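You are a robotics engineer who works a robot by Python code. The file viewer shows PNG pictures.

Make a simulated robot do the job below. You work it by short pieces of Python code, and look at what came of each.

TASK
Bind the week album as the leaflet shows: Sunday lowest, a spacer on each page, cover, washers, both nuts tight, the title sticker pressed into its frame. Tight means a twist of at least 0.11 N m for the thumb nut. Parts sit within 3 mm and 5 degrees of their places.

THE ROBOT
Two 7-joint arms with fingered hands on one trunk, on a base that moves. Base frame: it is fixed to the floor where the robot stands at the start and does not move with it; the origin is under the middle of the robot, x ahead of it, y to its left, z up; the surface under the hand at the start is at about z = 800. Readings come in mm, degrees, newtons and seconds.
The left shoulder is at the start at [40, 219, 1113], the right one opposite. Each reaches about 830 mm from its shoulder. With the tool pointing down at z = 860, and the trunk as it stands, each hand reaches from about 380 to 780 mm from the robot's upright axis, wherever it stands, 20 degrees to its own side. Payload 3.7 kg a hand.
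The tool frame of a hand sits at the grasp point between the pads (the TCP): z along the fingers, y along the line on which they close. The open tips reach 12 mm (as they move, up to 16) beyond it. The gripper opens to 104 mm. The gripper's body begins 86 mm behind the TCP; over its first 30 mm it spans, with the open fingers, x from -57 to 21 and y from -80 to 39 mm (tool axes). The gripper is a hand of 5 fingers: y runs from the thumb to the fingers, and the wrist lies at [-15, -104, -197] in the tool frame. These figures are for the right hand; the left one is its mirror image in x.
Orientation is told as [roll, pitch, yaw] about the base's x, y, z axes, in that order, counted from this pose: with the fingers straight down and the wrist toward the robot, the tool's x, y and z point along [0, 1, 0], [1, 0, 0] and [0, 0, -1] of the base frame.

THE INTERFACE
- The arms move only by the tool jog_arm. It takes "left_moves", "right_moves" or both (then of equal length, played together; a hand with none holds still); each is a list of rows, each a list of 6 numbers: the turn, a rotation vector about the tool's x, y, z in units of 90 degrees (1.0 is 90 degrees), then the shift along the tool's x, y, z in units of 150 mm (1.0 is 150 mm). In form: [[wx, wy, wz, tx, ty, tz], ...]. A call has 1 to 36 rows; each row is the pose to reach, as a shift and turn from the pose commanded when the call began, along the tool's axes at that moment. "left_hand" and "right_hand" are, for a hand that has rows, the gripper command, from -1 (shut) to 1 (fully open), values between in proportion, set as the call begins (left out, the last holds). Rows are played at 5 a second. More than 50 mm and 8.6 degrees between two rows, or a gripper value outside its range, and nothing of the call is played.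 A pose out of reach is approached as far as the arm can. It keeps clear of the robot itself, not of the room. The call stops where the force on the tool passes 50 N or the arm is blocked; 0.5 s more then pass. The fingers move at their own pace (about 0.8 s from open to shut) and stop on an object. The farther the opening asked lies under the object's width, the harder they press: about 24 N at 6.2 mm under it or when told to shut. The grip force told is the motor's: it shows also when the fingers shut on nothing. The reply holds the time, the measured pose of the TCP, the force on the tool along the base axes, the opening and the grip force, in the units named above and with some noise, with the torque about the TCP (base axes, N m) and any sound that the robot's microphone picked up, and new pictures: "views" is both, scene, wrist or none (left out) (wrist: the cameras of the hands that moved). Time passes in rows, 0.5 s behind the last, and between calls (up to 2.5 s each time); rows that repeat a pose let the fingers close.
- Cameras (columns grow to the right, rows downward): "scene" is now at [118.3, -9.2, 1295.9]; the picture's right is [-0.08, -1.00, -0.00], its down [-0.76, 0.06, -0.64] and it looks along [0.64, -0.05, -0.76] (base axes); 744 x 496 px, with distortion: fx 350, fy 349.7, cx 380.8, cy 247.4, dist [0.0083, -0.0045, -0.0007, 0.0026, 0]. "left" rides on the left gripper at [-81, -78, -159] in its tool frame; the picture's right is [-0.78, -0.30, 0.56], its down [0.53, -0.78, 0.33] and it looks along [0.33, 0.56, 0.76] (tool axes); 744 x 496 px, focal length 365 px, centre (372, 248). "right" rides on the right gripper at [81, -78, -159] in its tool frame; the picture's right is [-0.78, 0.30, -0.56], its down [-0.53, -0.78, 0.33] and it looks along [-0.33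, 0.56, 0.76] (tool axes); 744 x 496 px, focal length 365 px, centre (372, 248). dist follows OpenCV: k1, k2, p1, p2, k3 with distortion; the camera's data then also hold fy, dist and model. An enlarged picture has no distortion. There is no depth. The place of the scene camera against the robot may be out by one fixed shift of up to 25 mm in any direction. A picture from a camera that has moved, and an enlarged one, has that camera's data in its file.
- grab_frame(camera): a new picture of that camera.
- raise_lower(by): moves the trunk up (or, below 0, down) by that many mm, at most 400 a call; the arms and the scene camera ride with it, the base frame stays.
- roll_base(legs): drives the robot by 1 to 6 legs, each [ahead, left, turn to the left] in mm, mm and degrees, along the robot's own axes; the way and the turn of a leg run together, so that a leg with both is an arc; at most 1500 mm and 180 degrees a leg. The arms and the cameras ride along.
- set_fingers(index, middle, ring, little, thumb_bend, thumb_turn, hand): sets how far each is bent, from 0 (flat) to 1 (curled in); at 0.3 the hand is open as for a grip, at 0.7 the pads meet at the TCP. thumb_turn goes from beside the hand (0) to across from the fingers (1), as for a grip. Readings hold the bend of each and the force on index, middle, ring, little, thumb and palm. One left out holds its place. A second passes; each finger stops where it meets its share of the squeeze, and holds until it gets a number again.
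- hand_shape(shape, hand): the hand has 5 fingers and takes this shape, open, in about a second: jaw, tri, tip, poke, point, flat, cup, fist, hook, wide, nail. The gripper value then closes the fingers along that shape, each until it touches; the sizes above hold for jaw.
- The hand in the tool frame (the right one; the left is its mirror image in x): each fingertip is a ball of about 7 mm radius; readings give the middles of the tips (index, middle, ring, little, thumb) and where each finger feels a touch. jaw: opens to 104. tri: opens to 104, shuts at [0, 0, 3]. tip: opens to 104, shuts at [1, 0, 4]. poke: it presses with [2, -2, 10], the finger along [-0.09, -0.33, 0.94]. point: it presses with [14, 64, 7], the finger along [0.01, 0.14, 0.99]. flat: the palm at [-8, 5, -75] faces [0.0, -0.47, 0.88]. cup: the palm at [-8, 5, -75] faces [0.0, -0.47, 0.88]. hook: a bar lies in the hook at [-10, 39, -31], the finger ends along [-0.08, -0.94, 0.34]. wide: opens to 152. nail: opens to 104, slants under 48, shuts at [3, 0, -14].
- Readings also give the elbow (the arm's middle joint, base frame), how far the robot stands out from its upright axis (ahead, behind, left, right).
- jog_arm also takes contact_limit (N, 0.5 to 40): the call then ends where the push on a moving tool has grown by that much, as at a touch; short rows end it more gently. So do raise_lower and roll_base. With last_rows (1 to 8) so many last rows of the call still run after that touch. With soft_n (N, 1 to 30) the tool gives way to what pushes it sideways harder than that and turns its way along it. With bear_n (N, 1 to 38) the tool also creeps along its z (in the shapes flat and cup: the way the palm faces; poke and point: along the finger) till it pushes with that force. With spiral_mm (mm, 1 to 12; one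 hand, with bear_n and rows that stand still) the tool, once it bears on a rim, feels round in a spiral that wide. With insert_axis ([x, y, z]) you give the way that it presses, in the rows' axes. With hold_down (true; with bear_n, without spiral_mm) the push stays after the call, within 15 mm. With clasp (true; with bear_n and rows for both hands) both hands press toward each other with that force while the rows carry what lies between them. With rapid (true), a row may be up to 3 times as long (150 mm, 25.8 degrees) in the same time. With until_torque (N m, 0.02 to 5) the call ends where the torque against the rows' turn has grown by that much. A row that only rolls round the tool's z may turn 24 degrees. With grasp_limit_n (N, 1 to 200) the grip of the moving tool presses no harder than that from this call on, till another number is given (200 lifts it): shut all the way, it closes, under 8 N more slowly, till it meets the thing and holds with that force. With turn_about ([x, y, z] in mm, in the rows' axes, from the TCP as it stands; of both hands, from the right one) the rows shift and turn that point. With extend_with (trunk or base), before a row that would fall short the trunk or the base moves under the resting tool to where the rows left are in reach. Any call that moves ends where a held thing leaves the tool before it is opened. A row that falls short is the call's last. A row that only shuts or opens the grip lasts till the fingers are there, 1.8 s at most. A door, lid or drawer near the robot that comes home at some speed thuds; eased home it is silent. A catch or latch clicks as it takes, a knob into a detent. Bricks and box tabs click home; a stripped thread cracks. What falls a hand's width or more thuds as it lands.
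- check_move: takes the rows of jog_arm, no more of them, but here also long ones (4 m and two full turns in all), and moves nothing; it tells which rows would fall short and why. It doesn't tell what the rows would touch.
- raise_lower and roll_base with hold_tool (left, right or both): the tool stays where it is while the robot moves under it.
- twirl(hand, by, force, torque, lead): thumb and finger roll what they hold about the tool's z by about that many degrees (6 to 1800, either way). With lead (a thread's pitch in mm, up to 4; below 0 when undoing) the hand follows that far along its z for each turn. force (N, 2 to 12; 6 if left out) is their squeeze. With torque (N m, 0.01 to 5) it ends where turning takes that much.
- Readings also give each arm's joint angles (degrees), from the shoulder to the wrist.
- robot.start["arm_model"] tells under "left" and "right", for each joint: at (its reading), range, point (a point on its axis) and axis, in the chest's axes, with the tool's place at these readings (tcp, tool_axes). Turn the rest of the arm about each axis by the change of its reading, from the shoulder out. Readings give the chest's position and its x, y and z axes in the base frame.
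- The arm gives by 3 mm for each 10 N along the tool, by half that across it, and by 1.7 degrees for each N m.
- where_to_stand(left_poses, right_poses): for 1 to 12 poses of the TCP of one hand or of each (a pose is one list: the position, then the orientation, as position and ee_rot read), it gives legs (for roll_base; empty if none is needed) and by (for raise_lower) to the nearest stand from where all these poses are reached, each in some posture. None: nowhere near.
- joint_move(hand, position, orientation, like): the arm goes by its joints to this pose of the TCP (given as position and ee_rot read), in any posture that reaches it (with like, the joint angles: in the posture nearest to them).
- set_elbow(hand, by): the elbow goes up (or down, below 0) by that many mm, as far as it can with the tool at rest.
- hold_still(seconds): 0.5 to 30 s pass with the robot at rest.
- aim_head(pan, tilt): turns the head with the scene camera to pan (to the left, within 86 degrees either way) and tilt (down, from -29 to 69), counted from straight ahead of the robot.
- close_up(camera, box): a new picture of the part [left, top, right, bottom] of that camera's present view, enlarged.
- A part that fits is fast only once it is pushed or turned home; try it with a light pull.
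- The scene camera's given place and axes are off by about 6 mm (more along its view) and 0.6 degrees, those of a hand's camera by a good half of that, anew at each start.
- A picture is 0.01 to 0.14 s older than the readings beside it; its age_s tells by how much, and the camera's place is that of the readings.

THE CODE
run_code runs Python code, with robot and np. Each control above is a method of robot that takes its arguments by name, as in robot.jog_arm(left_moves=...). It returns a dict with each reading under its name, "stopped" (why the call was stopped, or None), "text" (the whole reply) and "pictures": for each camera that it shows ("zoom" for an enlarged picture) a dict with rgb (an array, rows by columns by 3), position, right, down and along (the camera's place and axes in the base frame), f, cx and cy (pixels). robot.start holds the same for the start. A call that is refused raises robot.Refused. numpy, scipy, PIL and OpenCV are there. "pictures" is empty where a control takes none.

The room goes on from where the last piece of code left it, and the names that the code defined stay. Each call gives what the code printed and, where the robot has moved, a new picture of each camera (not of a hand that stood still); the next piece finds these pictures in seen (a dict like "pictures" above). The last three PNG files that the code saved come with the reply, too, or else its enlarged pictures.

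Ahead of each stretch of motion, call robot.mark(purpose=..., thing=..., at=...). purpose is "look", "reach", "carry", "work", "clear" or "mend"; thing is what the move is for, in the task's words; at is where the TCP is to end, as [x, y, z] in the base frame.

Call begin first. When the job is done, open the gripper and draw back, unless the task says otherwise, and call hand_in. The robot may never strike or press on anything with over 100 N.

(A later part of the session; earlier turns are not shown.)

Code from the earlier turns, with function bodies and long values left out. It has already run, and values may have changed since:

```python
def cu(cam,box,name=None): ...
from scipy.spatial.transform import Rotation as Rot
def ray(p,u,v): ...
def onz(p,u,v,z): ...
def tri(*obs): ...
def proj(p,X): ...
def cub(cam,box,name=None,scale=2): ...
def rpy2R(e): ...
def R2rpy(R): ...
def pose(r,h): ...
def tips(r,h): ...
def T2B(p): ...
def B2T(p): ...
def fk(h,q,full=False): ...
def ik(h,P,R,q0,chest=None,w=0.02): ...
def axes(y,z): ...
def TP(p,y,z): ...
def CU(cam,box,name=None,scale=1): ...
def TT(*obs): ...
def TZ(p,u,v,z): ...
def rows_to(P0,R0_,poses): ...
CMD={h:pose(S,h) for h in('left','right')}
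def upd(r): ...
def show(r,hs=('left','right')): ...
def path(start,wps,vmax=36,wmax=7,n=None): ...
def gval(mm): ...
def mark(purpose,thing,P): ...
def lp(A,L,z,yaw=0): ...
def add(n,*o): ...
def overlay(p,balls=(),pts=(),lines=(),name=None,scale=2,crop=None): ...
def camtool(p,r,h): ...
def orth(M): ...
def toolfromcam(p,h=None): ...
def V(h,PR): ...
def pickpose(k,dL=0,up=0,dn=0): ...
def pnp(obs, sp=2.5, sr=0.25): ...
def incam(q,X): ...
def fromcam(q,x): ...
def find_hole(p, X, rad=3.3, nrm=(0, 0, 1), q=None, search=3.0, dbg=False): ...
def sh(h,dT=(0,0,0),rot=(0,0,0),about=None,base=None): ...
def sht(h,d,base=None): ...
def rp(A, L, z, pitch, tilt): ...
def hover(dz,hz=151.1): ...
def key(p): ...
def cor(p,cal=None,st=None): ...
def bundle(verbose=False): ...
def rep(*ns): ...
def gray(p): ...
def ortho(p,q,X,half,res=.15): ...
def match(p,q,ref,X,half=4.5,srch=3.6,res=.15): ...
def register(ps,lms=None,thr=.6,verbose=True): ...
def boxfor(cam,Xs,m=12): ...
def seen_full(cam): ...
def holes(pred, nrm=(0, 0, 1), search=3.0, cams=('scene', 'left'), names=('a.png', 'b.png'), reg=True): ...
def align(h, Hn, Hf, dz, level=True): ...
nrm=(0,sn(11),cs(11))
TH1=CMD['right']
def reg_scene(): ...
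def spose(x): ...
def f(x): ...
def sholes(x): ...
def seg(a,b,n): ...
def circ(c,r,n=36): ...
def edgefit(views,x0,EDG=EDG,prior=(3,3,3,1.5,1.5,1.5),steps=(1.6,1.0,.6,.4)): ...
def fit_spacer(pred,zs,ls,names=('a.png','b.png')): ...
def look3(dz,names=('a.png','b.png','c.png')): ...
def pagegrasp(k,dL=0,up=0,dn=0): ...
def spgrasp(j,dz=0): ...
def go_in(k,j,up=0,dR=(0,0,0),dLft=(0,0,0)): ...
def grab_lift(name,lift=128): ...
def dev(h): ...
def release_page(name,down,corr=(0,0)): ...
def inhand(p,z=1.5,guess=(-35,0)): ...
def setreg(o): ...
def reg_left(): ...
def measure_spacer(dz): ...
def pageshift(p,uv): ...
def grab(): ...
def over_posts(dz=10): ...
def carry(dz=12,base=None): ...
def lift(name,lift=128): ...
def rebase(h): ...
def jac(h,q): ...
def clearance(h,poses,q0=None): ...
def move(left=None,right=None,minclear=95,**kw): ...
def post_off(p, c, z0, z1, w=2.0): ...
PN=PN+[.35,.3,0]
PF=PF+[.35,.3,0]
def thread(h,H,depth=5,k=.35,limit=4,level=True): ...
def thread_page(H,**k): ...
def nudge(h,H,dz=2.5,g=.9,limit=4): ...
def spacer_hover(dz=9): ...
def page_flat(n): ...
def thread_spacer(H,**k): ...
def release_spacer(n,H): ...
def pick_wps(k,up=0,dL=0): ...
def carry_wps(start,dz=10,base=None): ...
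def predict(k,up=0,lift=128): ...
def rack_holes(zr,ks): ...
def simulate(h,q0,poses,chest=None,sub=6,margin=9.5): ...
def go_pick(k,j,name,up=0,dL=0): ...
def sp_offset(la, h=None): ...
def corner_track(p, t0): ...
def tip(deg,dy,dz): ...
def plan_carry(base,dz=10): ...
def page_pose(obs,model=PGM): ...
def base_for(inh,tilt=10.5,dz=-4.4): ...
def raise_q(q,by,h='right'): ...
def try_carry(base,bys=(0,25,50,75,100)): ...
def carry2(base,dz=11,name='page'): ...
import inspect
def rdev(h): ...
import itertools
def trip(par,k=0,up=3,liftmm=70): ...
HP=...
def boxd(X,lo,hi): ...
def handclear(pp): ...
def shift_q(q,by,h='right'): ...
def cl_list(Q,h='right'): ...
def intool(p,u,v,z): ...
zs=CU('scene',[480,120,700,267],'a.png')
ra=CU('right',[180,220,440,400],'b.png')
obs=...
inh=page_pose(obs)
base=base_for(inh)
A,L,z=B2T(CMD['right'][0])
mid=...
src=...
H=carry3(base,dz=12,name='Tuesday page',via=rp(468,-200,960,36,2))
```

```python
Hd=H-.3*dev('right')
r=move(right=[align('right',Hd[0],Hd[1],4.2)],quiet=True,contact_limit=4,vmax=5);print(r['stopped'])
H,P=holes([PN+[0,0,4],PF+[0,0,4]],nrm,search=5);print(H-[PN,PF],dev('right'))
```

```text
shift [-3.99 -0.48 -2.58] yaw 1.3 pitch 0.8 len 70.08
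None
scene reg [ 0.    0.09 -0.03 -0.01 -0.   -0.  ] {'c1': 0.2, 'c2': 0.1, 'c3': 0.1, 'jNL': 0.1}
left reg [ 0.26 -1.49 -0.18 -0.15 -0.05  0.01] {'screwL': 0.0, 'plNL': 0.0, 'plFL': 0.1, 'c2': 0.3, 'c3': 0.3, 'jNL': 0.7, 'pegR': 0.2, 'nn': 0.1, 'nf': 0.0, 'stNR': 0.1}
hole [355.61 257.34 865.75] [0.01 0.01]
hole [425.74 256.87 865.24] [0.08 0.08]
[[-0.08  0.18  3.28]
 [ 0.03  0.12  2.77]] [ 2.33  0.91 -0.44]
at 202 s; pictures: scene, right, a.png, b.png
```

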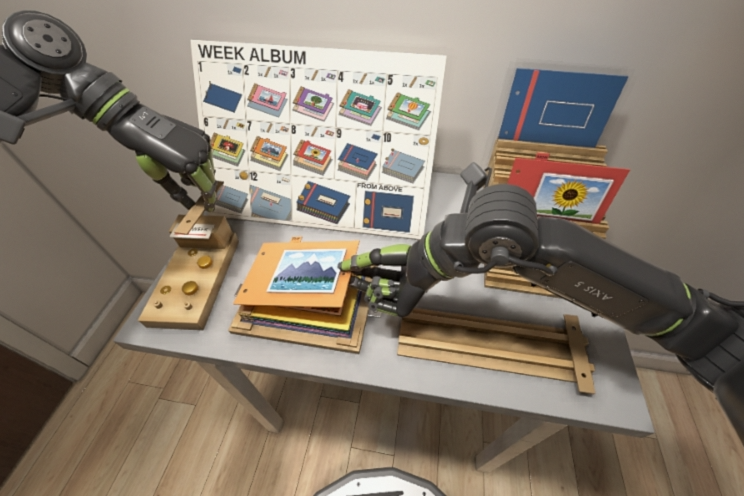

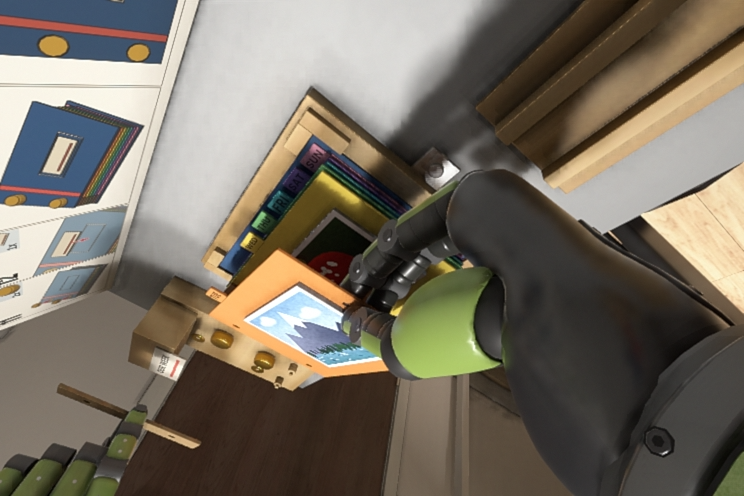

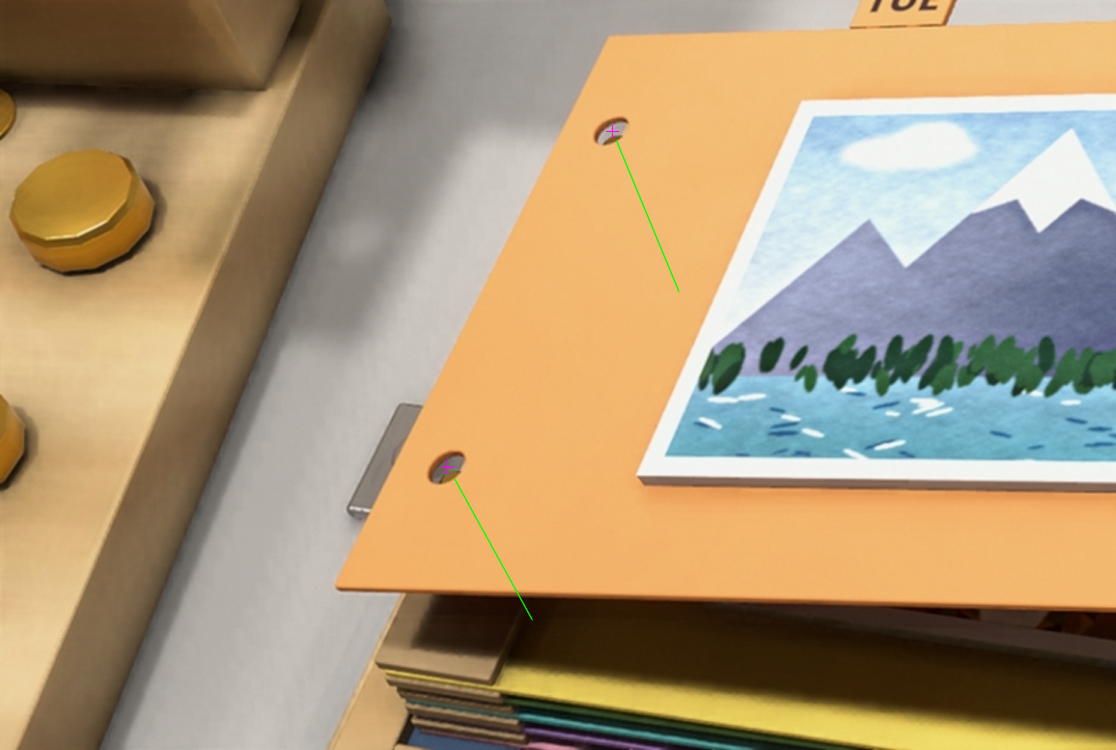

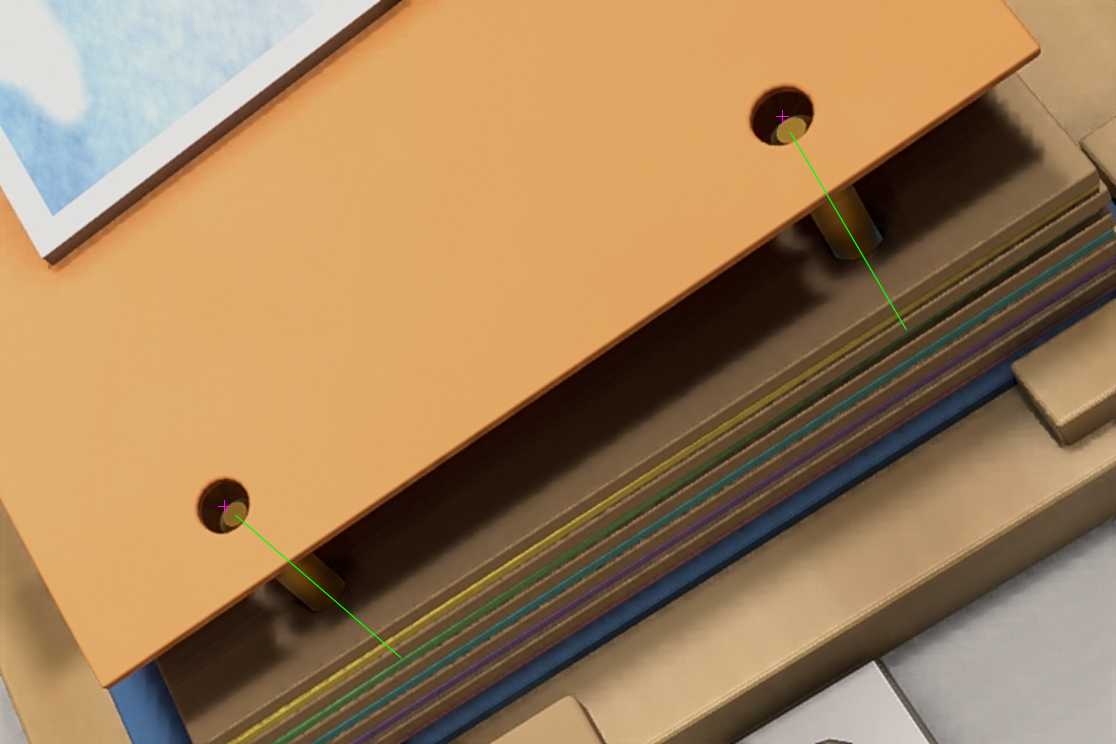

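```python
H=thread_page(H,k=0.1,depth=6)
```

```text
shift [ 0.25 -0.06  0.  ] yaw 0.05 pitch -0.42 len 70.14
None [392.54 109.9  886.  ] [ 0.07  0.12 -0.1 ] [ 321.59 -333.73  935.3 ]
scene reg [ 0.03  0.05 -0.   -0.    0.   -0.  ] {'c1': 0.2, 'c2': 0.1, 'c3': 0.2, 'jNL': 0.3}
left reg [ 0.23 -1.64 -0.13 -0.16 -0.05  0.04] {'screwL': 0.1, 'plNL': 0.1, 'plFL': 0.0, 'c2': 0.4, 'c3': 0.3, 'jNL': 0.5, 'pegR': 0.3, 'nn': 0.2, 'nf': 0.1, 'stNR': 0.1}
hole [355.64 256.92 857.35] [0.14 0.14]
hole [425.7  256.52 857.57] [0.2 0.2]
[[-0.05 -0.23 -5.11]
 [-0.01 -0.22 -4.9 ]] [ 1.07  0.5  -1.39]
at 203 s; pictures: scene, right, a.png, b.png
```

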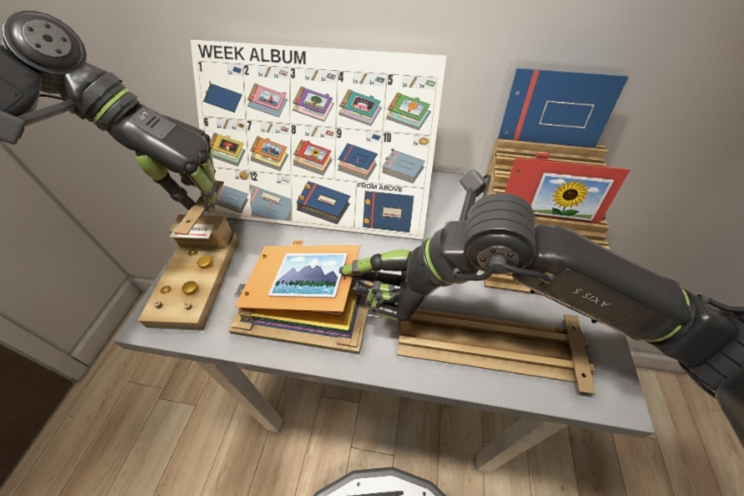

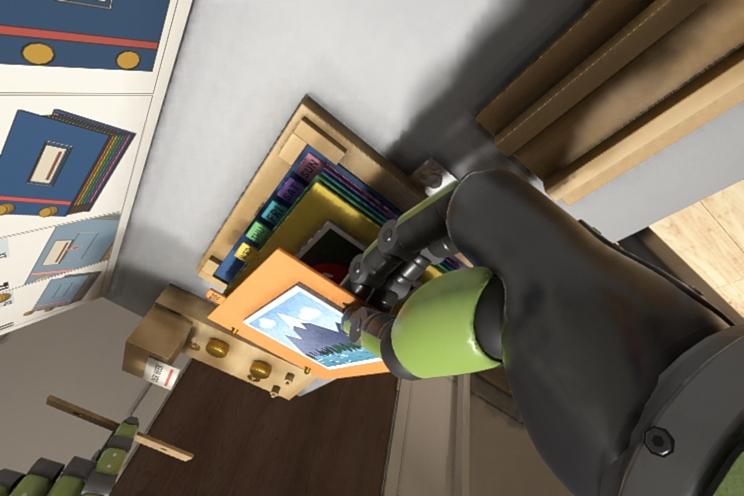

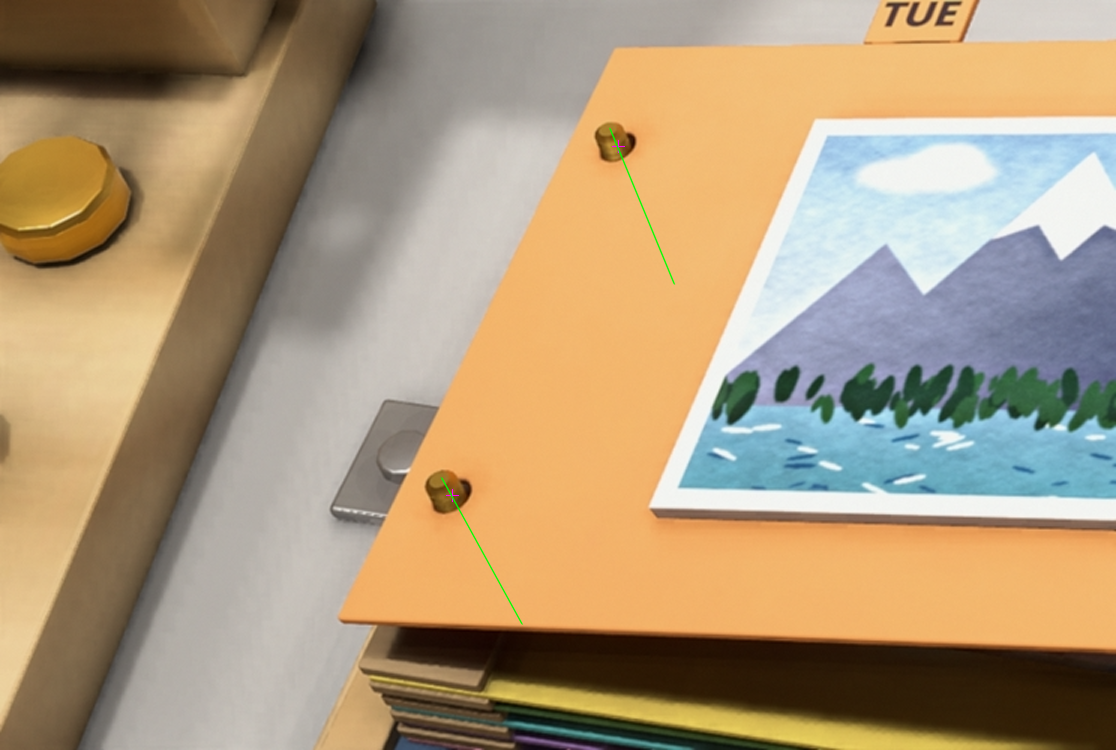

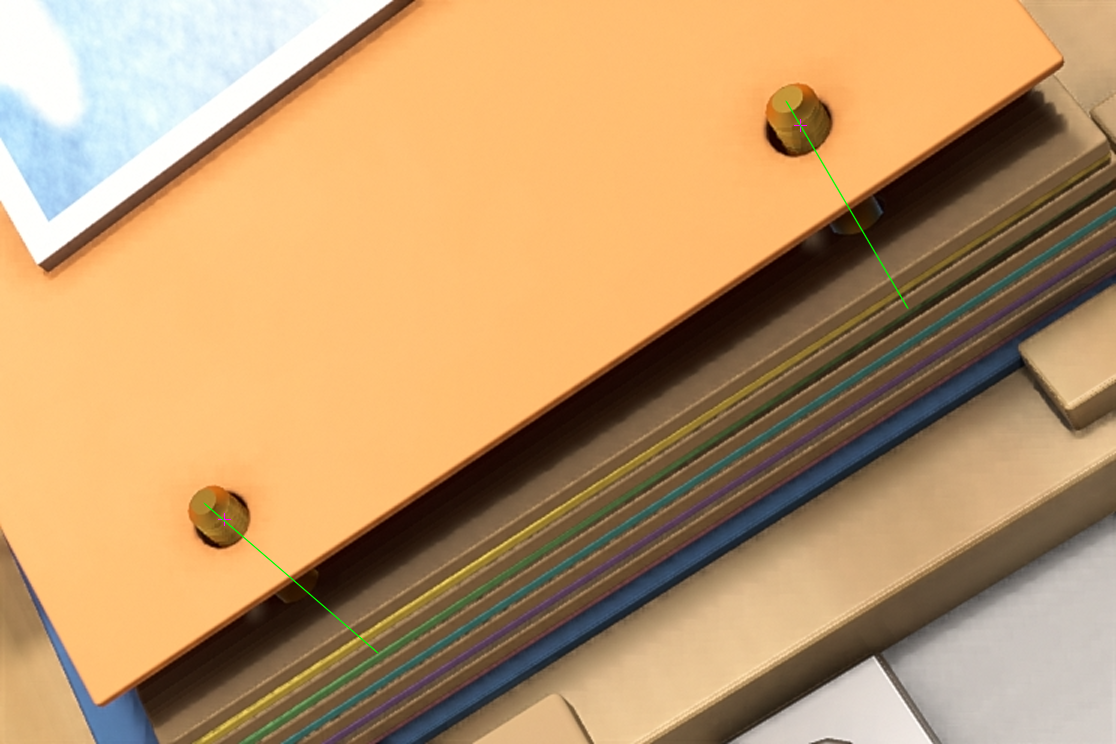

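```python
r=release_page('Tuesday page',14,(0.2,0));_=look3(-18)
```

```text
None [393.28 111.1  871.8 ] [-0.22  0.05 -0.7 ] [ 313.21 -336.49  928.4 ]
t 206.9 stopped None chest [2.2, 0.4, 1110.4]
right T [393.26  79.5  875.1 ] err [ 5.29  1.5  -1.19] [-0.19  0.31 -0.4 ] F [ 0.29 -0.34  0.4 ] M [-0.01 -0.02 -0.01] gap 9.1 gf 0.0 [0.0, 0.0, 0.0, 0.1, 0.0, 0.1]
   q [41.2, 44.0, -52.7, 126.3, -113.7, 67.0, -9.8] elb [ 303. -366.  938.] tips [[9.3, 10.9, 4.1], [-8.7, 10.7, 3.1], [-25.4, -5.9, -61.4], [-36.5, -6.7, -66.5], [1.3, -12.0, 2.1]]
  >> left_touch: [[-0.3, 11.3, 4.3], -, -, -, [-1.0, -8.4, 3.3]]
at 207 s; pictures: scene, right, a.png, b.png, c.png
```

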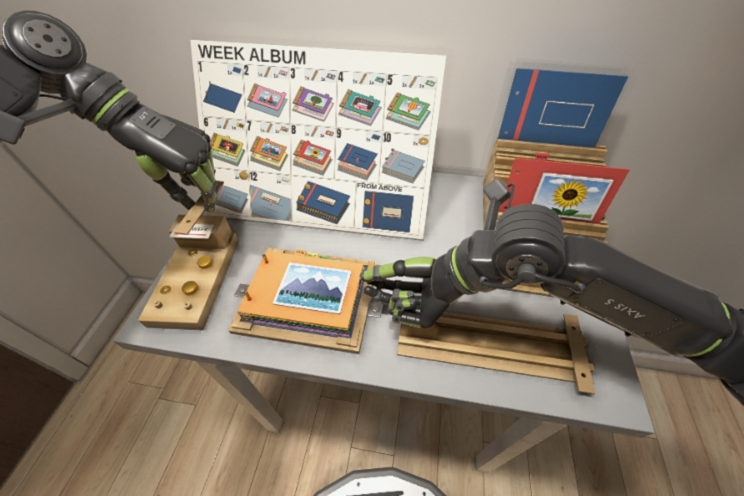

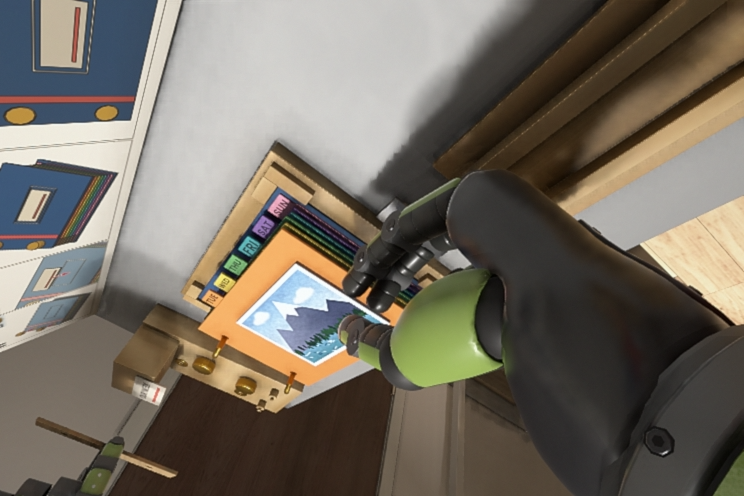

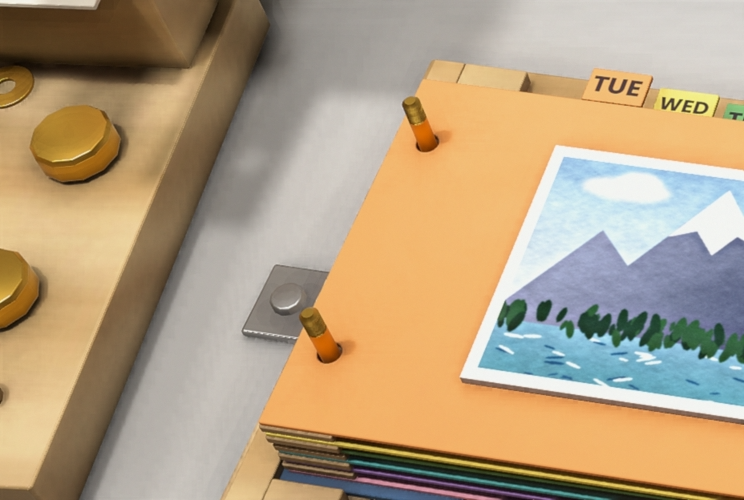

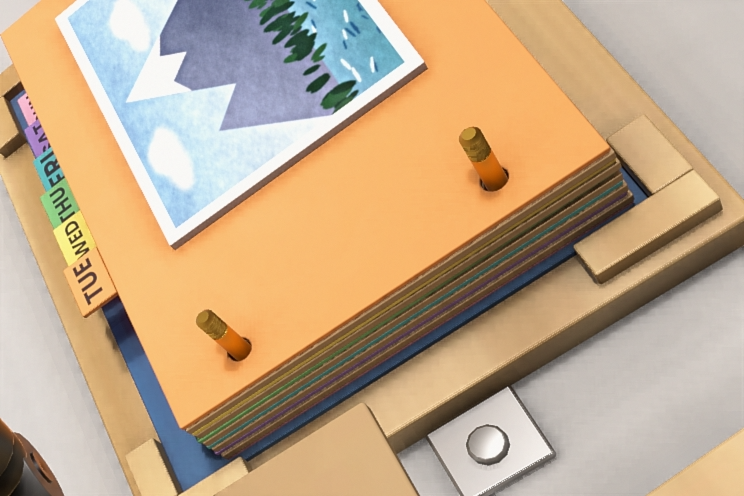

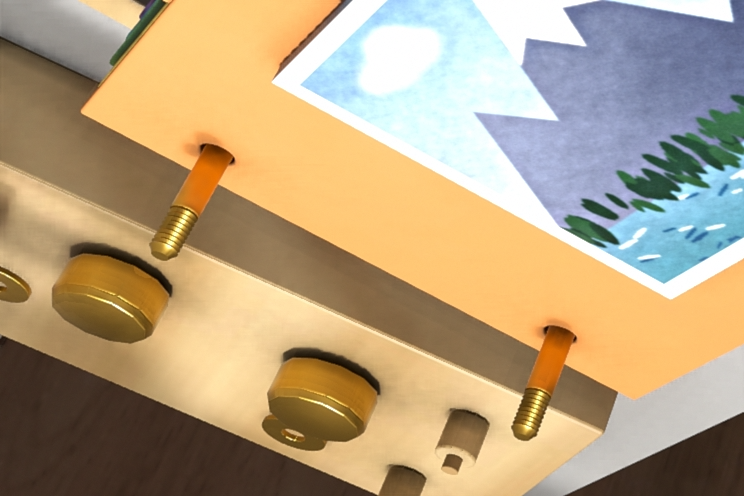

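```python
H=spacer_hover();print(rdev('left'))
```

```text
in hand [ 1.21 -0.5 ]
None [394.19 254.29 873.5 ]
left reg [-1.6   0.56  0.06 -0.02 -0.   -0.12] {'screwL': 0.3, 'plNL': 0.3, 'c1': 1.7, 'c2': 0.2, 'c3': 0.1, 'jNL': 1.2}
scene reg [ 0.05  0.1   0.   -0.01  0.01 -0.  ] {'c1': 0.2, 'c2': 0.0, 'c3': 0.3, 'jNL': 0.3}
hole tri [ 2.56 -1.67  8.71] [0.27 0.27] fit [392.92 255.19 871.28   0.7    0.13  -0.38] med 0.07
[[ 2.24 -1.73  8.89]
 [ 2.21 -1.79  8.74]]
[ 5.15 -1.85  0.93]
[ 0.05 -0.18  0.2 ]
at 209 s; pictures: scene, left, c.png, a.png, b.png
```

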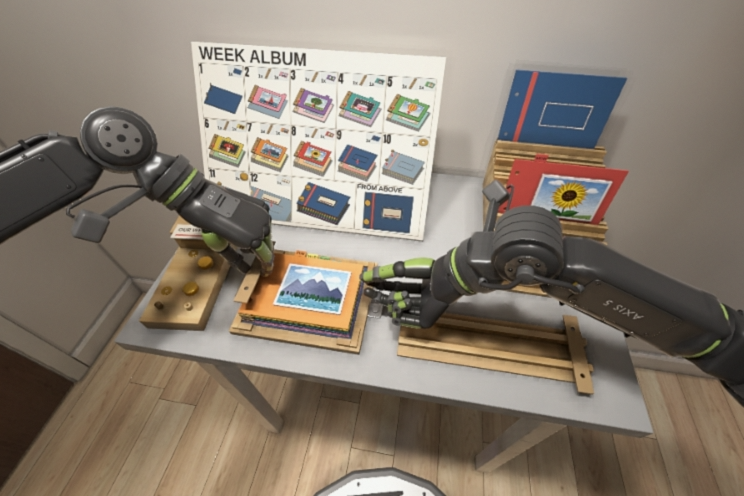

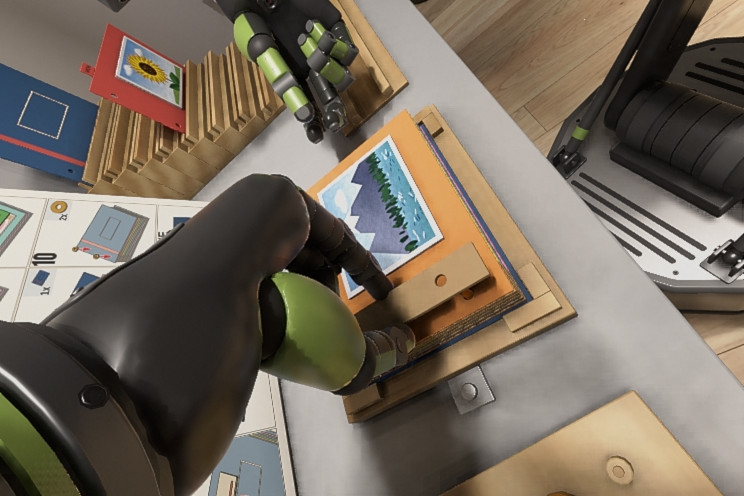

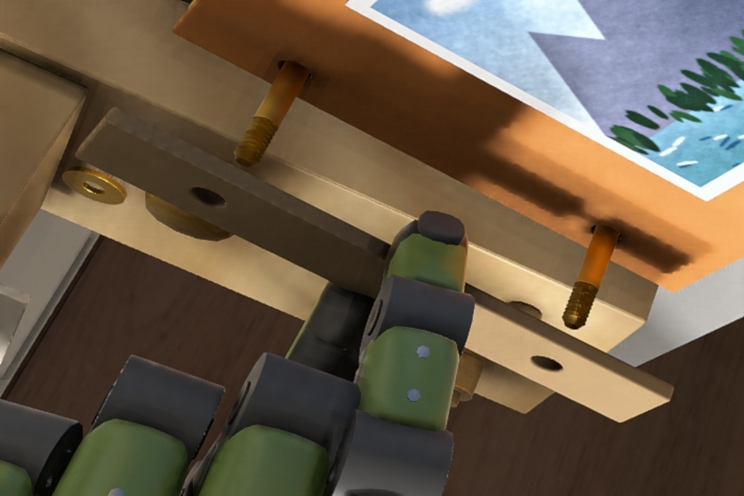

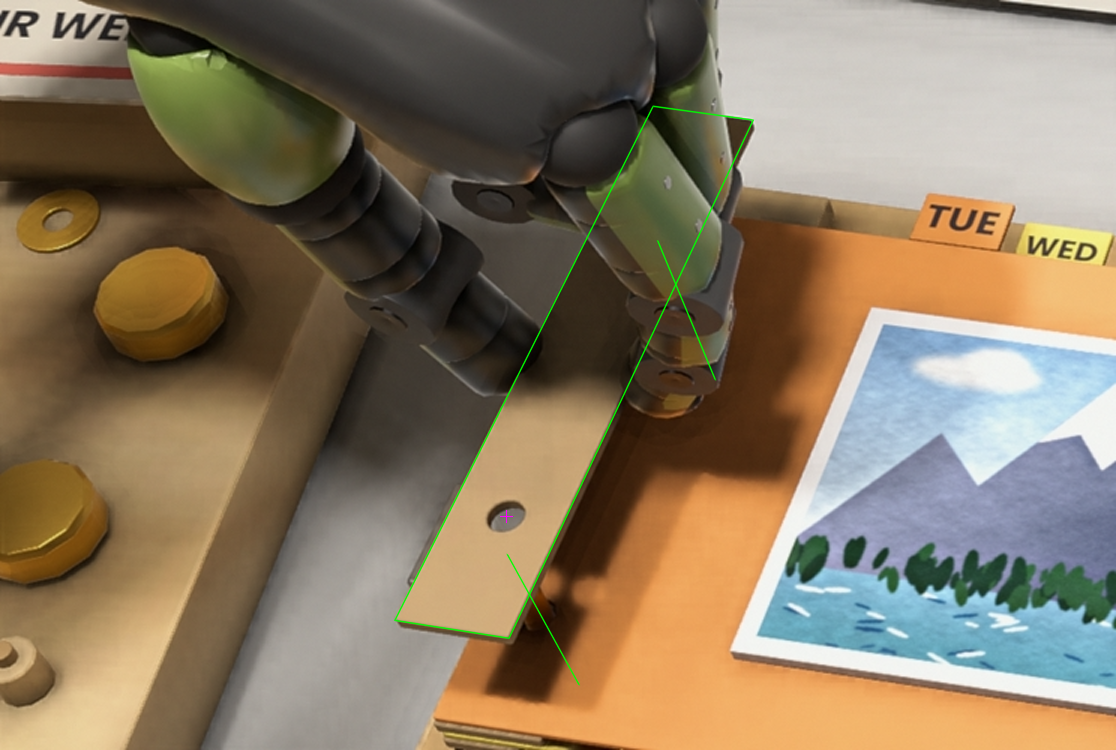

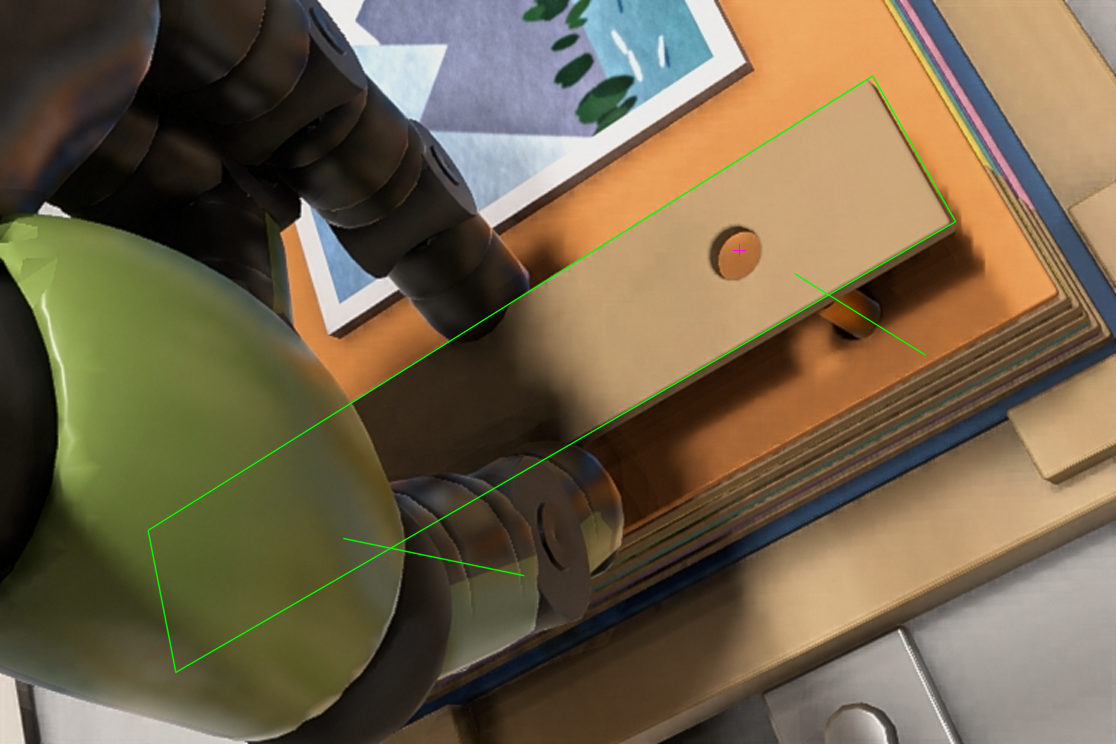

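```python
H=thread_spacer(H+[.15,0,0],k=.2)
```

```text
shift [-1.35  1.39  0.  ] yaw 0.05 pitch -0.13 len 70.0
None [389.84 257.76 858.4 ] [-1.   -0.96  1.3 ]
left reg [-0.47  0.12 -0.94  0.05 -0.12 -0.04] {'screwL': 0.1, 'plNL': 0.2, 'c1': 30.1, 'c2': 0.2, 'c3': 0.3, 'jNL': 1.4}
scene reg [ 0.02  0.12 -0.02 -0.01  0.   -0.  ] {'c1': 0.3, 'c2': 0.1, 'c3': 0.1, 'jNL': 0.4}
hole tri [ 0.04  0.94 -5.38] [0.25 0.25] fit [390.78 257.8  857.05   0.23   0.25  -0.47] med 0.07
[[ 0.09  0.94 -5.26]
 [ 0.07  0.76 -5.56]]
[2.16 0.23 0.47]
at 210 s; pictures: scene, left, c.png, a.png, b.png
```

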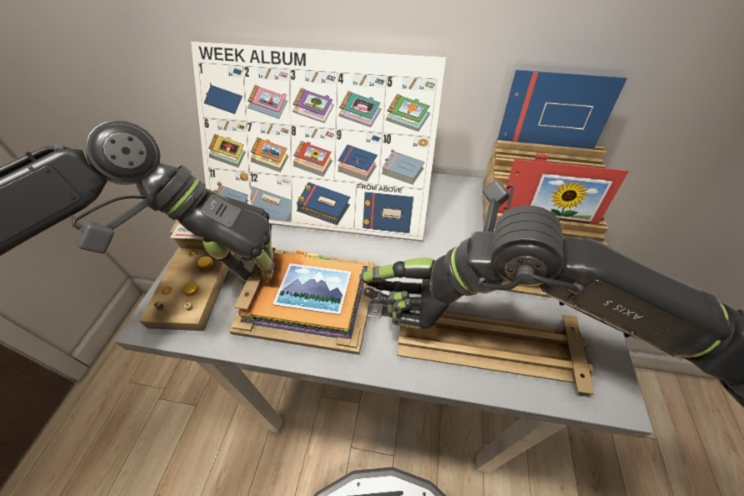

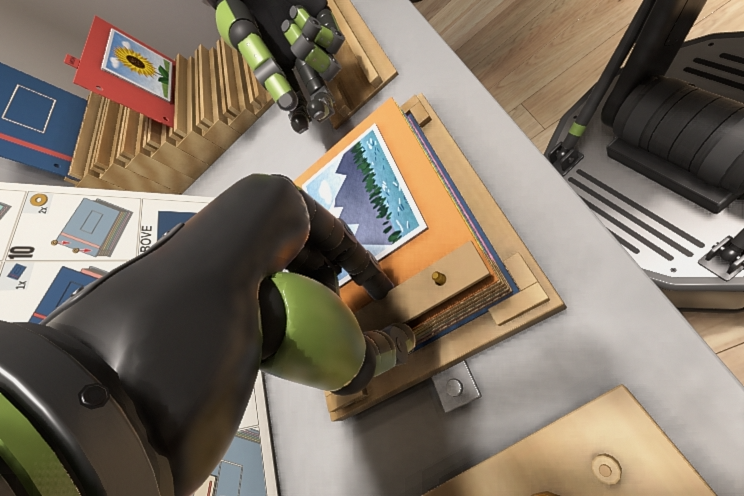

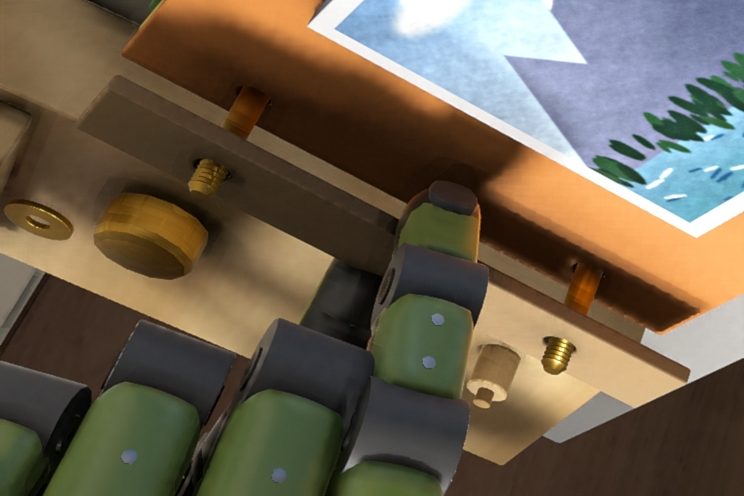

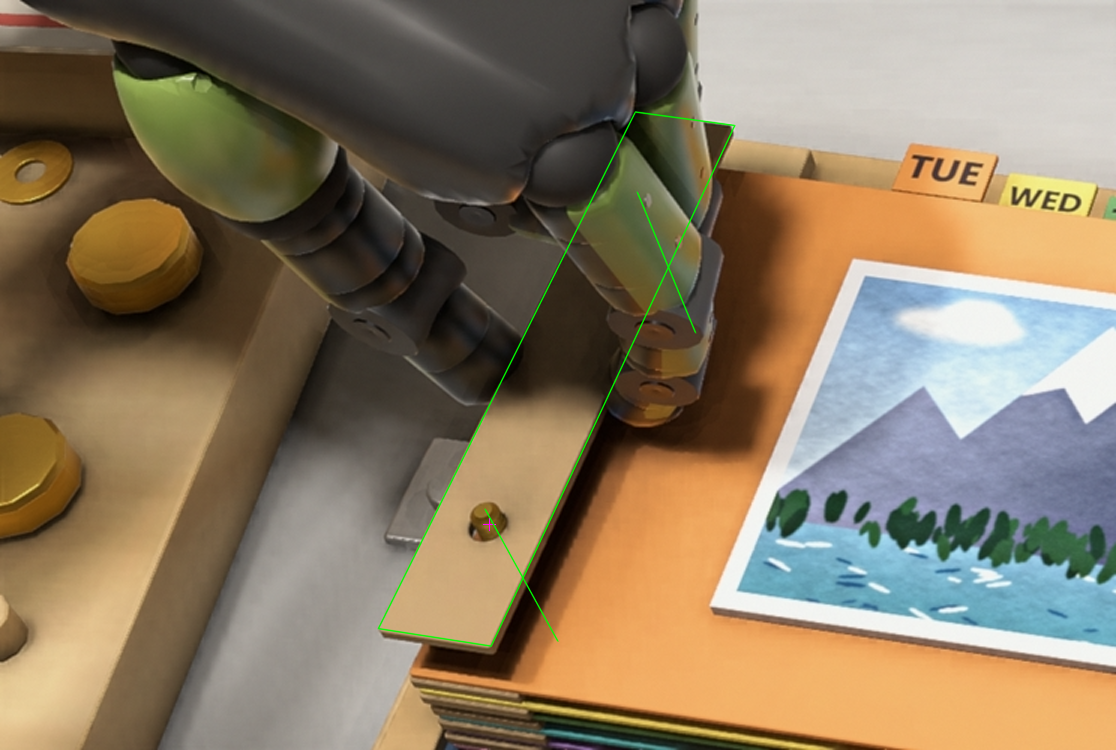

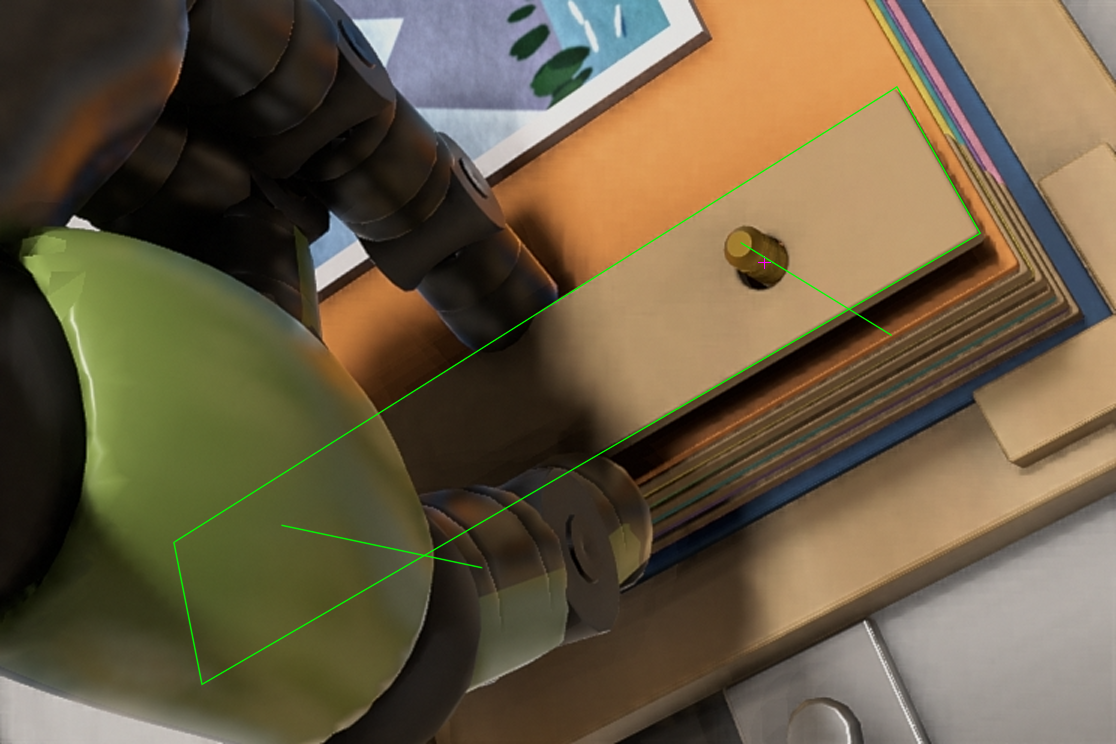

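```python
r=release_spacer(6,H)
```

```text
None [391.31 256.37 854.4 ] [ 0.95  0.75 -0.9 ]
at 214 s; pictures: scene, left, a.png, c.png
```

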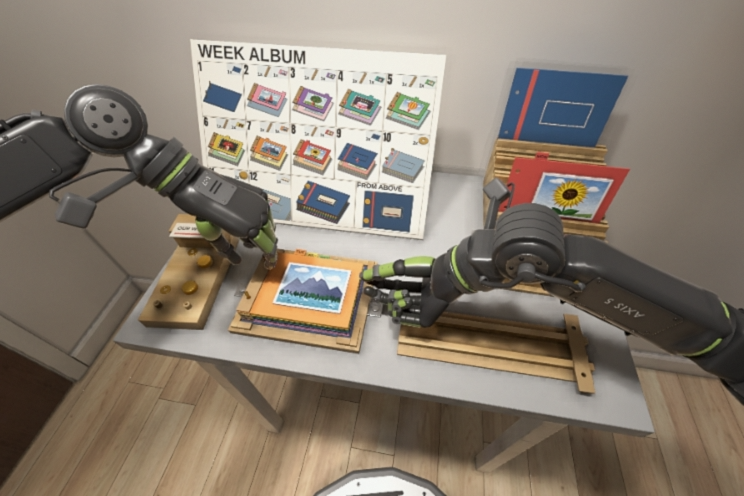

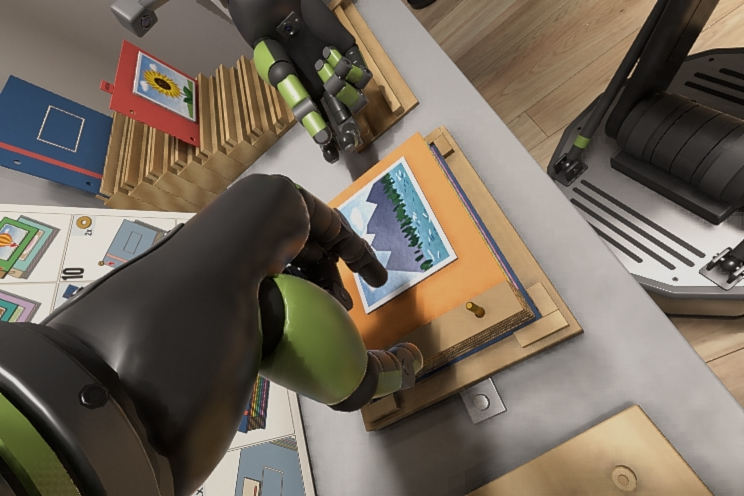

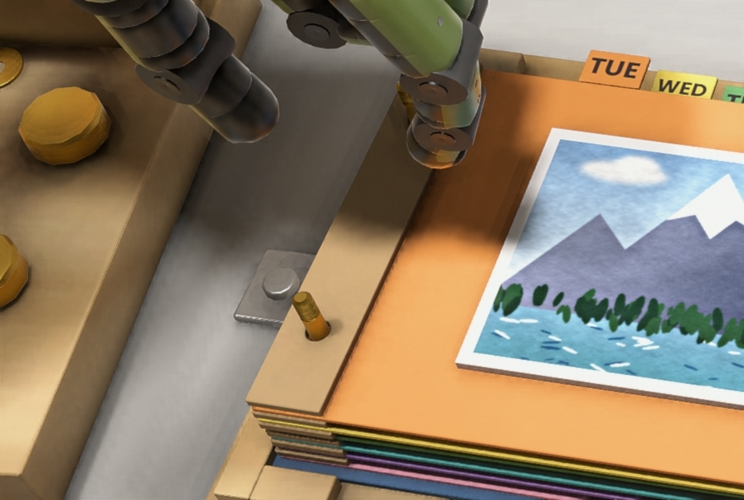

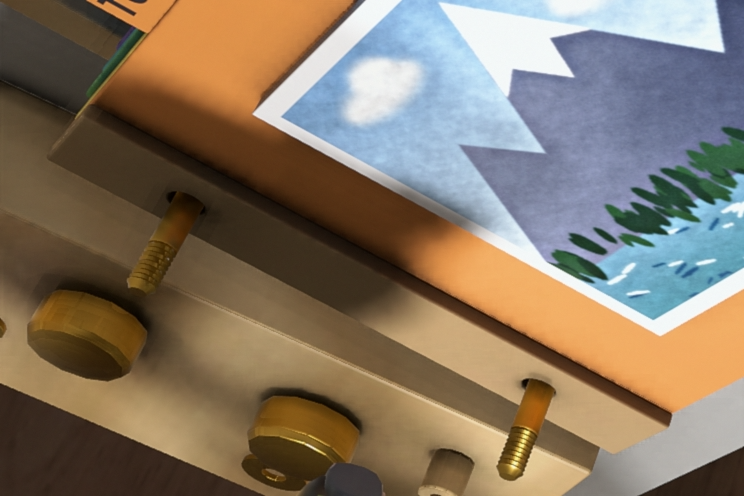

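```python
g=pagegrasp(3,-24,0);A,L,z=B2T(g[0])
for wr in (pick_wps(3,0,0),[rp(392,-45,915,84,8),rp(440,-240,925,40,3),rp(A-45,-330,z+10,12,0),g]):
    pp=path(CMD['right'],wr);c,Q,E=clearance('right',pp);print(round(c),Q[:,1].max().round(),np.abs(np.diff(Q,axis=0)).sum().round(),Q[-1].round(),E[-1].round())
    X=np.array([B2T(P+HP@R.T) for P,R in pp[:-2]]).reshape(-1,3);print(boxd(X,[570,-281,800],[600,-114,980]),boxd(X,[470,-290,800],[560,-100,850]))
s_=B2T(spgrasp(6)[0]);wl=[lp(378,.5*s_[1]+110,915),lp(s_[0]+1,s_[1]+12,872),spgrasp(6,24)]
n=max(len(path(CMD['left'],wl)),len(path(CMD['right'],wr)));a=path(CMD['left'],wl,n=n);b=path(CMD['right'],wr,n=n)
print(np.round([np.r_[B2T(x[0]),B2T(y[0])] for x,y in zip(a,b)]))
print(robot.check_move(left_moves=rows_to(*CMD['left'],a),right_moves=rows_to(*CMD['right'],b))['text'])
```

```text
159 110.0 1322.0 [   7.   53.    8.   68.  -45.   61. -172.] [ 192. -438.  924.]
30.85401826307134 47.431229396732036
159 138.0 929.0 [ 170.  132. -147.   72.  -57.   66. -166.] [ 129. -441.  905.]
29.879110242409354 21.90216665625447
[[ 384.  234.  900.  387.   63.  882.]
 [ 384.  210.  904.  386.   36.  893.]
 [ 384.  180.  908.  386.    3.  905.]
 [ 384.  149.  911.  389.  -32.  913.]
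 [ 383.  119.  913.  397.  -66.  917.]
 [ 382.   88.  914.  406. -101.  920.]
 [ 381.   58.  915.  413. -132.  922.]
 [ 379.   27.  915.  420. -158.  923.]
 [ 378.   -3.  915.  426. -182.  924.]
 [ 376.  -34.  914.  432. -206.  925.]
 [ 374.  -64.  912.  438. -232.  925.]
 [ 371.  -94.  908.  448. -260.  925.]
 [ 368. -124.  903.  468. -288.  923.]
 [ 366. -154.  896.  493. -312.  921.]
 [ 363. -183.  887.  524. -329.  918.]
 [ 360. -210.  873.  557. -322.  913.]
 [ 359. -220.  855.  576. -306.  908.]
 [ 359. -224.  845.  585. -298.  906.]]
every row is in reach
left fingertips at the last pose, as now bent (base frame): [[293.0, -327.0, 841.0], [308.0, -300.0, 892.0], [324.0, -301.0, 901.0], [335.0, -303.0, 907.0], [305.0, -278.0, 842.0]]
right fingertips at the last pose, as now bent (base frame): [[514.0, -427.0, 913.0], [512.0, -428.0, 895.0], [478.0, -480.0, 882.0], [474.0, -485.0, 870.0], [491.0, -423.0, 907.0]]
at 214 s; pictures: scene
```

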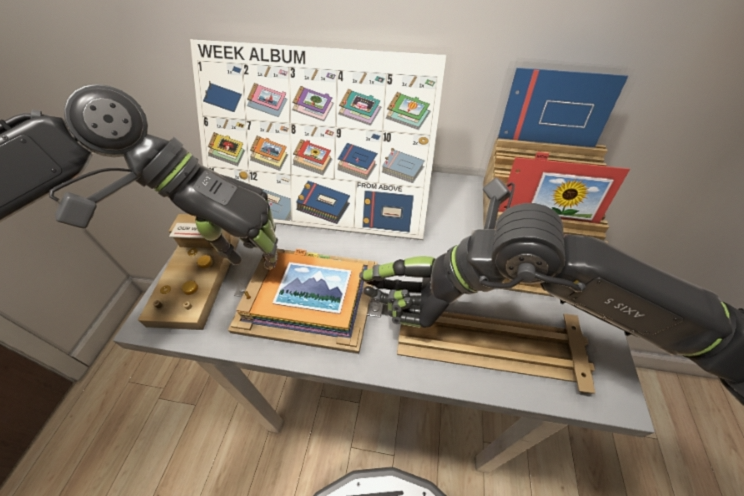

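```python
def handclear3(pp):
    X=np.array([B2T(P+HP@R.T) for P,R in pp]).reshape(-1,3)
    return min(boxd(X,[570,-281,800],[600,-114,980]),boxd(X,[470,-290,800],[560,-100,850]),boxd(X,[540,10,800],[700,500,1100]),boxd(X,[315,98,800],[465,270,846]))
out=[]
for A1,p1,A2,p2,z2 in itertools.product((410,440),(84,70),(460,490),(45,30,18),(925,945)):
    wr=[rp(A1,-40,915,p1,8),rp(A2,-250,z2,p2,3),rp(A-40,-332,z+10,9,0),g]
    pp=path(CMD['right'],wr);c,Q,E=clearance('right',pp)
    out.append((np.abs(np.diff(Q,axis=0)).sum().round(),round(c),round(handclear3(pp[2:-2])),(A1,p1,A2,p2,z2),Q[:,1].max().round(),Q[-1].round(),E[-1].round()))
out.sort(key=lambda x:x[4])
for x in out[:12]: print(*x)
```

```text
1222.0 159 5 (410, 84, 490, 45, 925) 100.0 [   7.   52.    8.   68.  -45.   62. -172.] [ 192. -438.  924.]
1313.0 159 5 (410, 70, 490, 45, 925) 109.0 [ -66.  105.   36.   66.   40.   67. -172.] [ 252. -474. 1135.]
860.0 159 5 (410, 84, 460, 30, 925) 132.0 [ 170.  132. -147.   72.  -57.   66. -166.] [ 129. -441.  905.]
849.0 159 24 (410, 84, 460, 30, 945) 132.0 [ 170.  132. -147.   72.  -57.   66. -166.] [ 129. -441.  905.]
870.0 159 26 (410, 84, 460, 18, 945) 132.0 [ 170.  132. -147.   72.  -57.   66. -166.] [ 129. -441.  905.]
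852.0 159 23 (410, 84, 490, 45, 945) 132.0 [ 170.  132. -147.   72.  -57.   66. -166.] [ 129. -441.  906.]
855.0 159 24 (410, 84, 490, 30, 945) 132.0 [ 170.  132. -147.   72.  -57.   66. -166.] [ 129. -441.  905.]
862.0 159 5 (410, 84, 490, 18, 925) 132.0 [ 170.  132. -147.   72.  -57.   66. -166.] [ 129. -441.  905.]
856.0 159 23 (410, 84, 490, 18, 945) 132.0 [ 170.  132. -147.   72.  -57.   66. -166.] [ 129. -441.  905.]
865.0 159 5 (410, 70, 460, 30, 925) 132.0 [ 170.  132. -147.   72.  -57.   66. -166.] [ 129. -441.  905.]
859.0 159 24 (410, 70, 460, 30, 945) 132.0 [ 170.  132. -147.   72.  -57.   66. -166.] [ 129. -441.  905.]
866.0 159 25 (410, 70, 460, 18, 945) 132.0 [ 170.  132. -147.   72.  -57.   66. -166.] [ 129. -441.  905.]
at 214 s; pictures: none, as the robot has not moved
```

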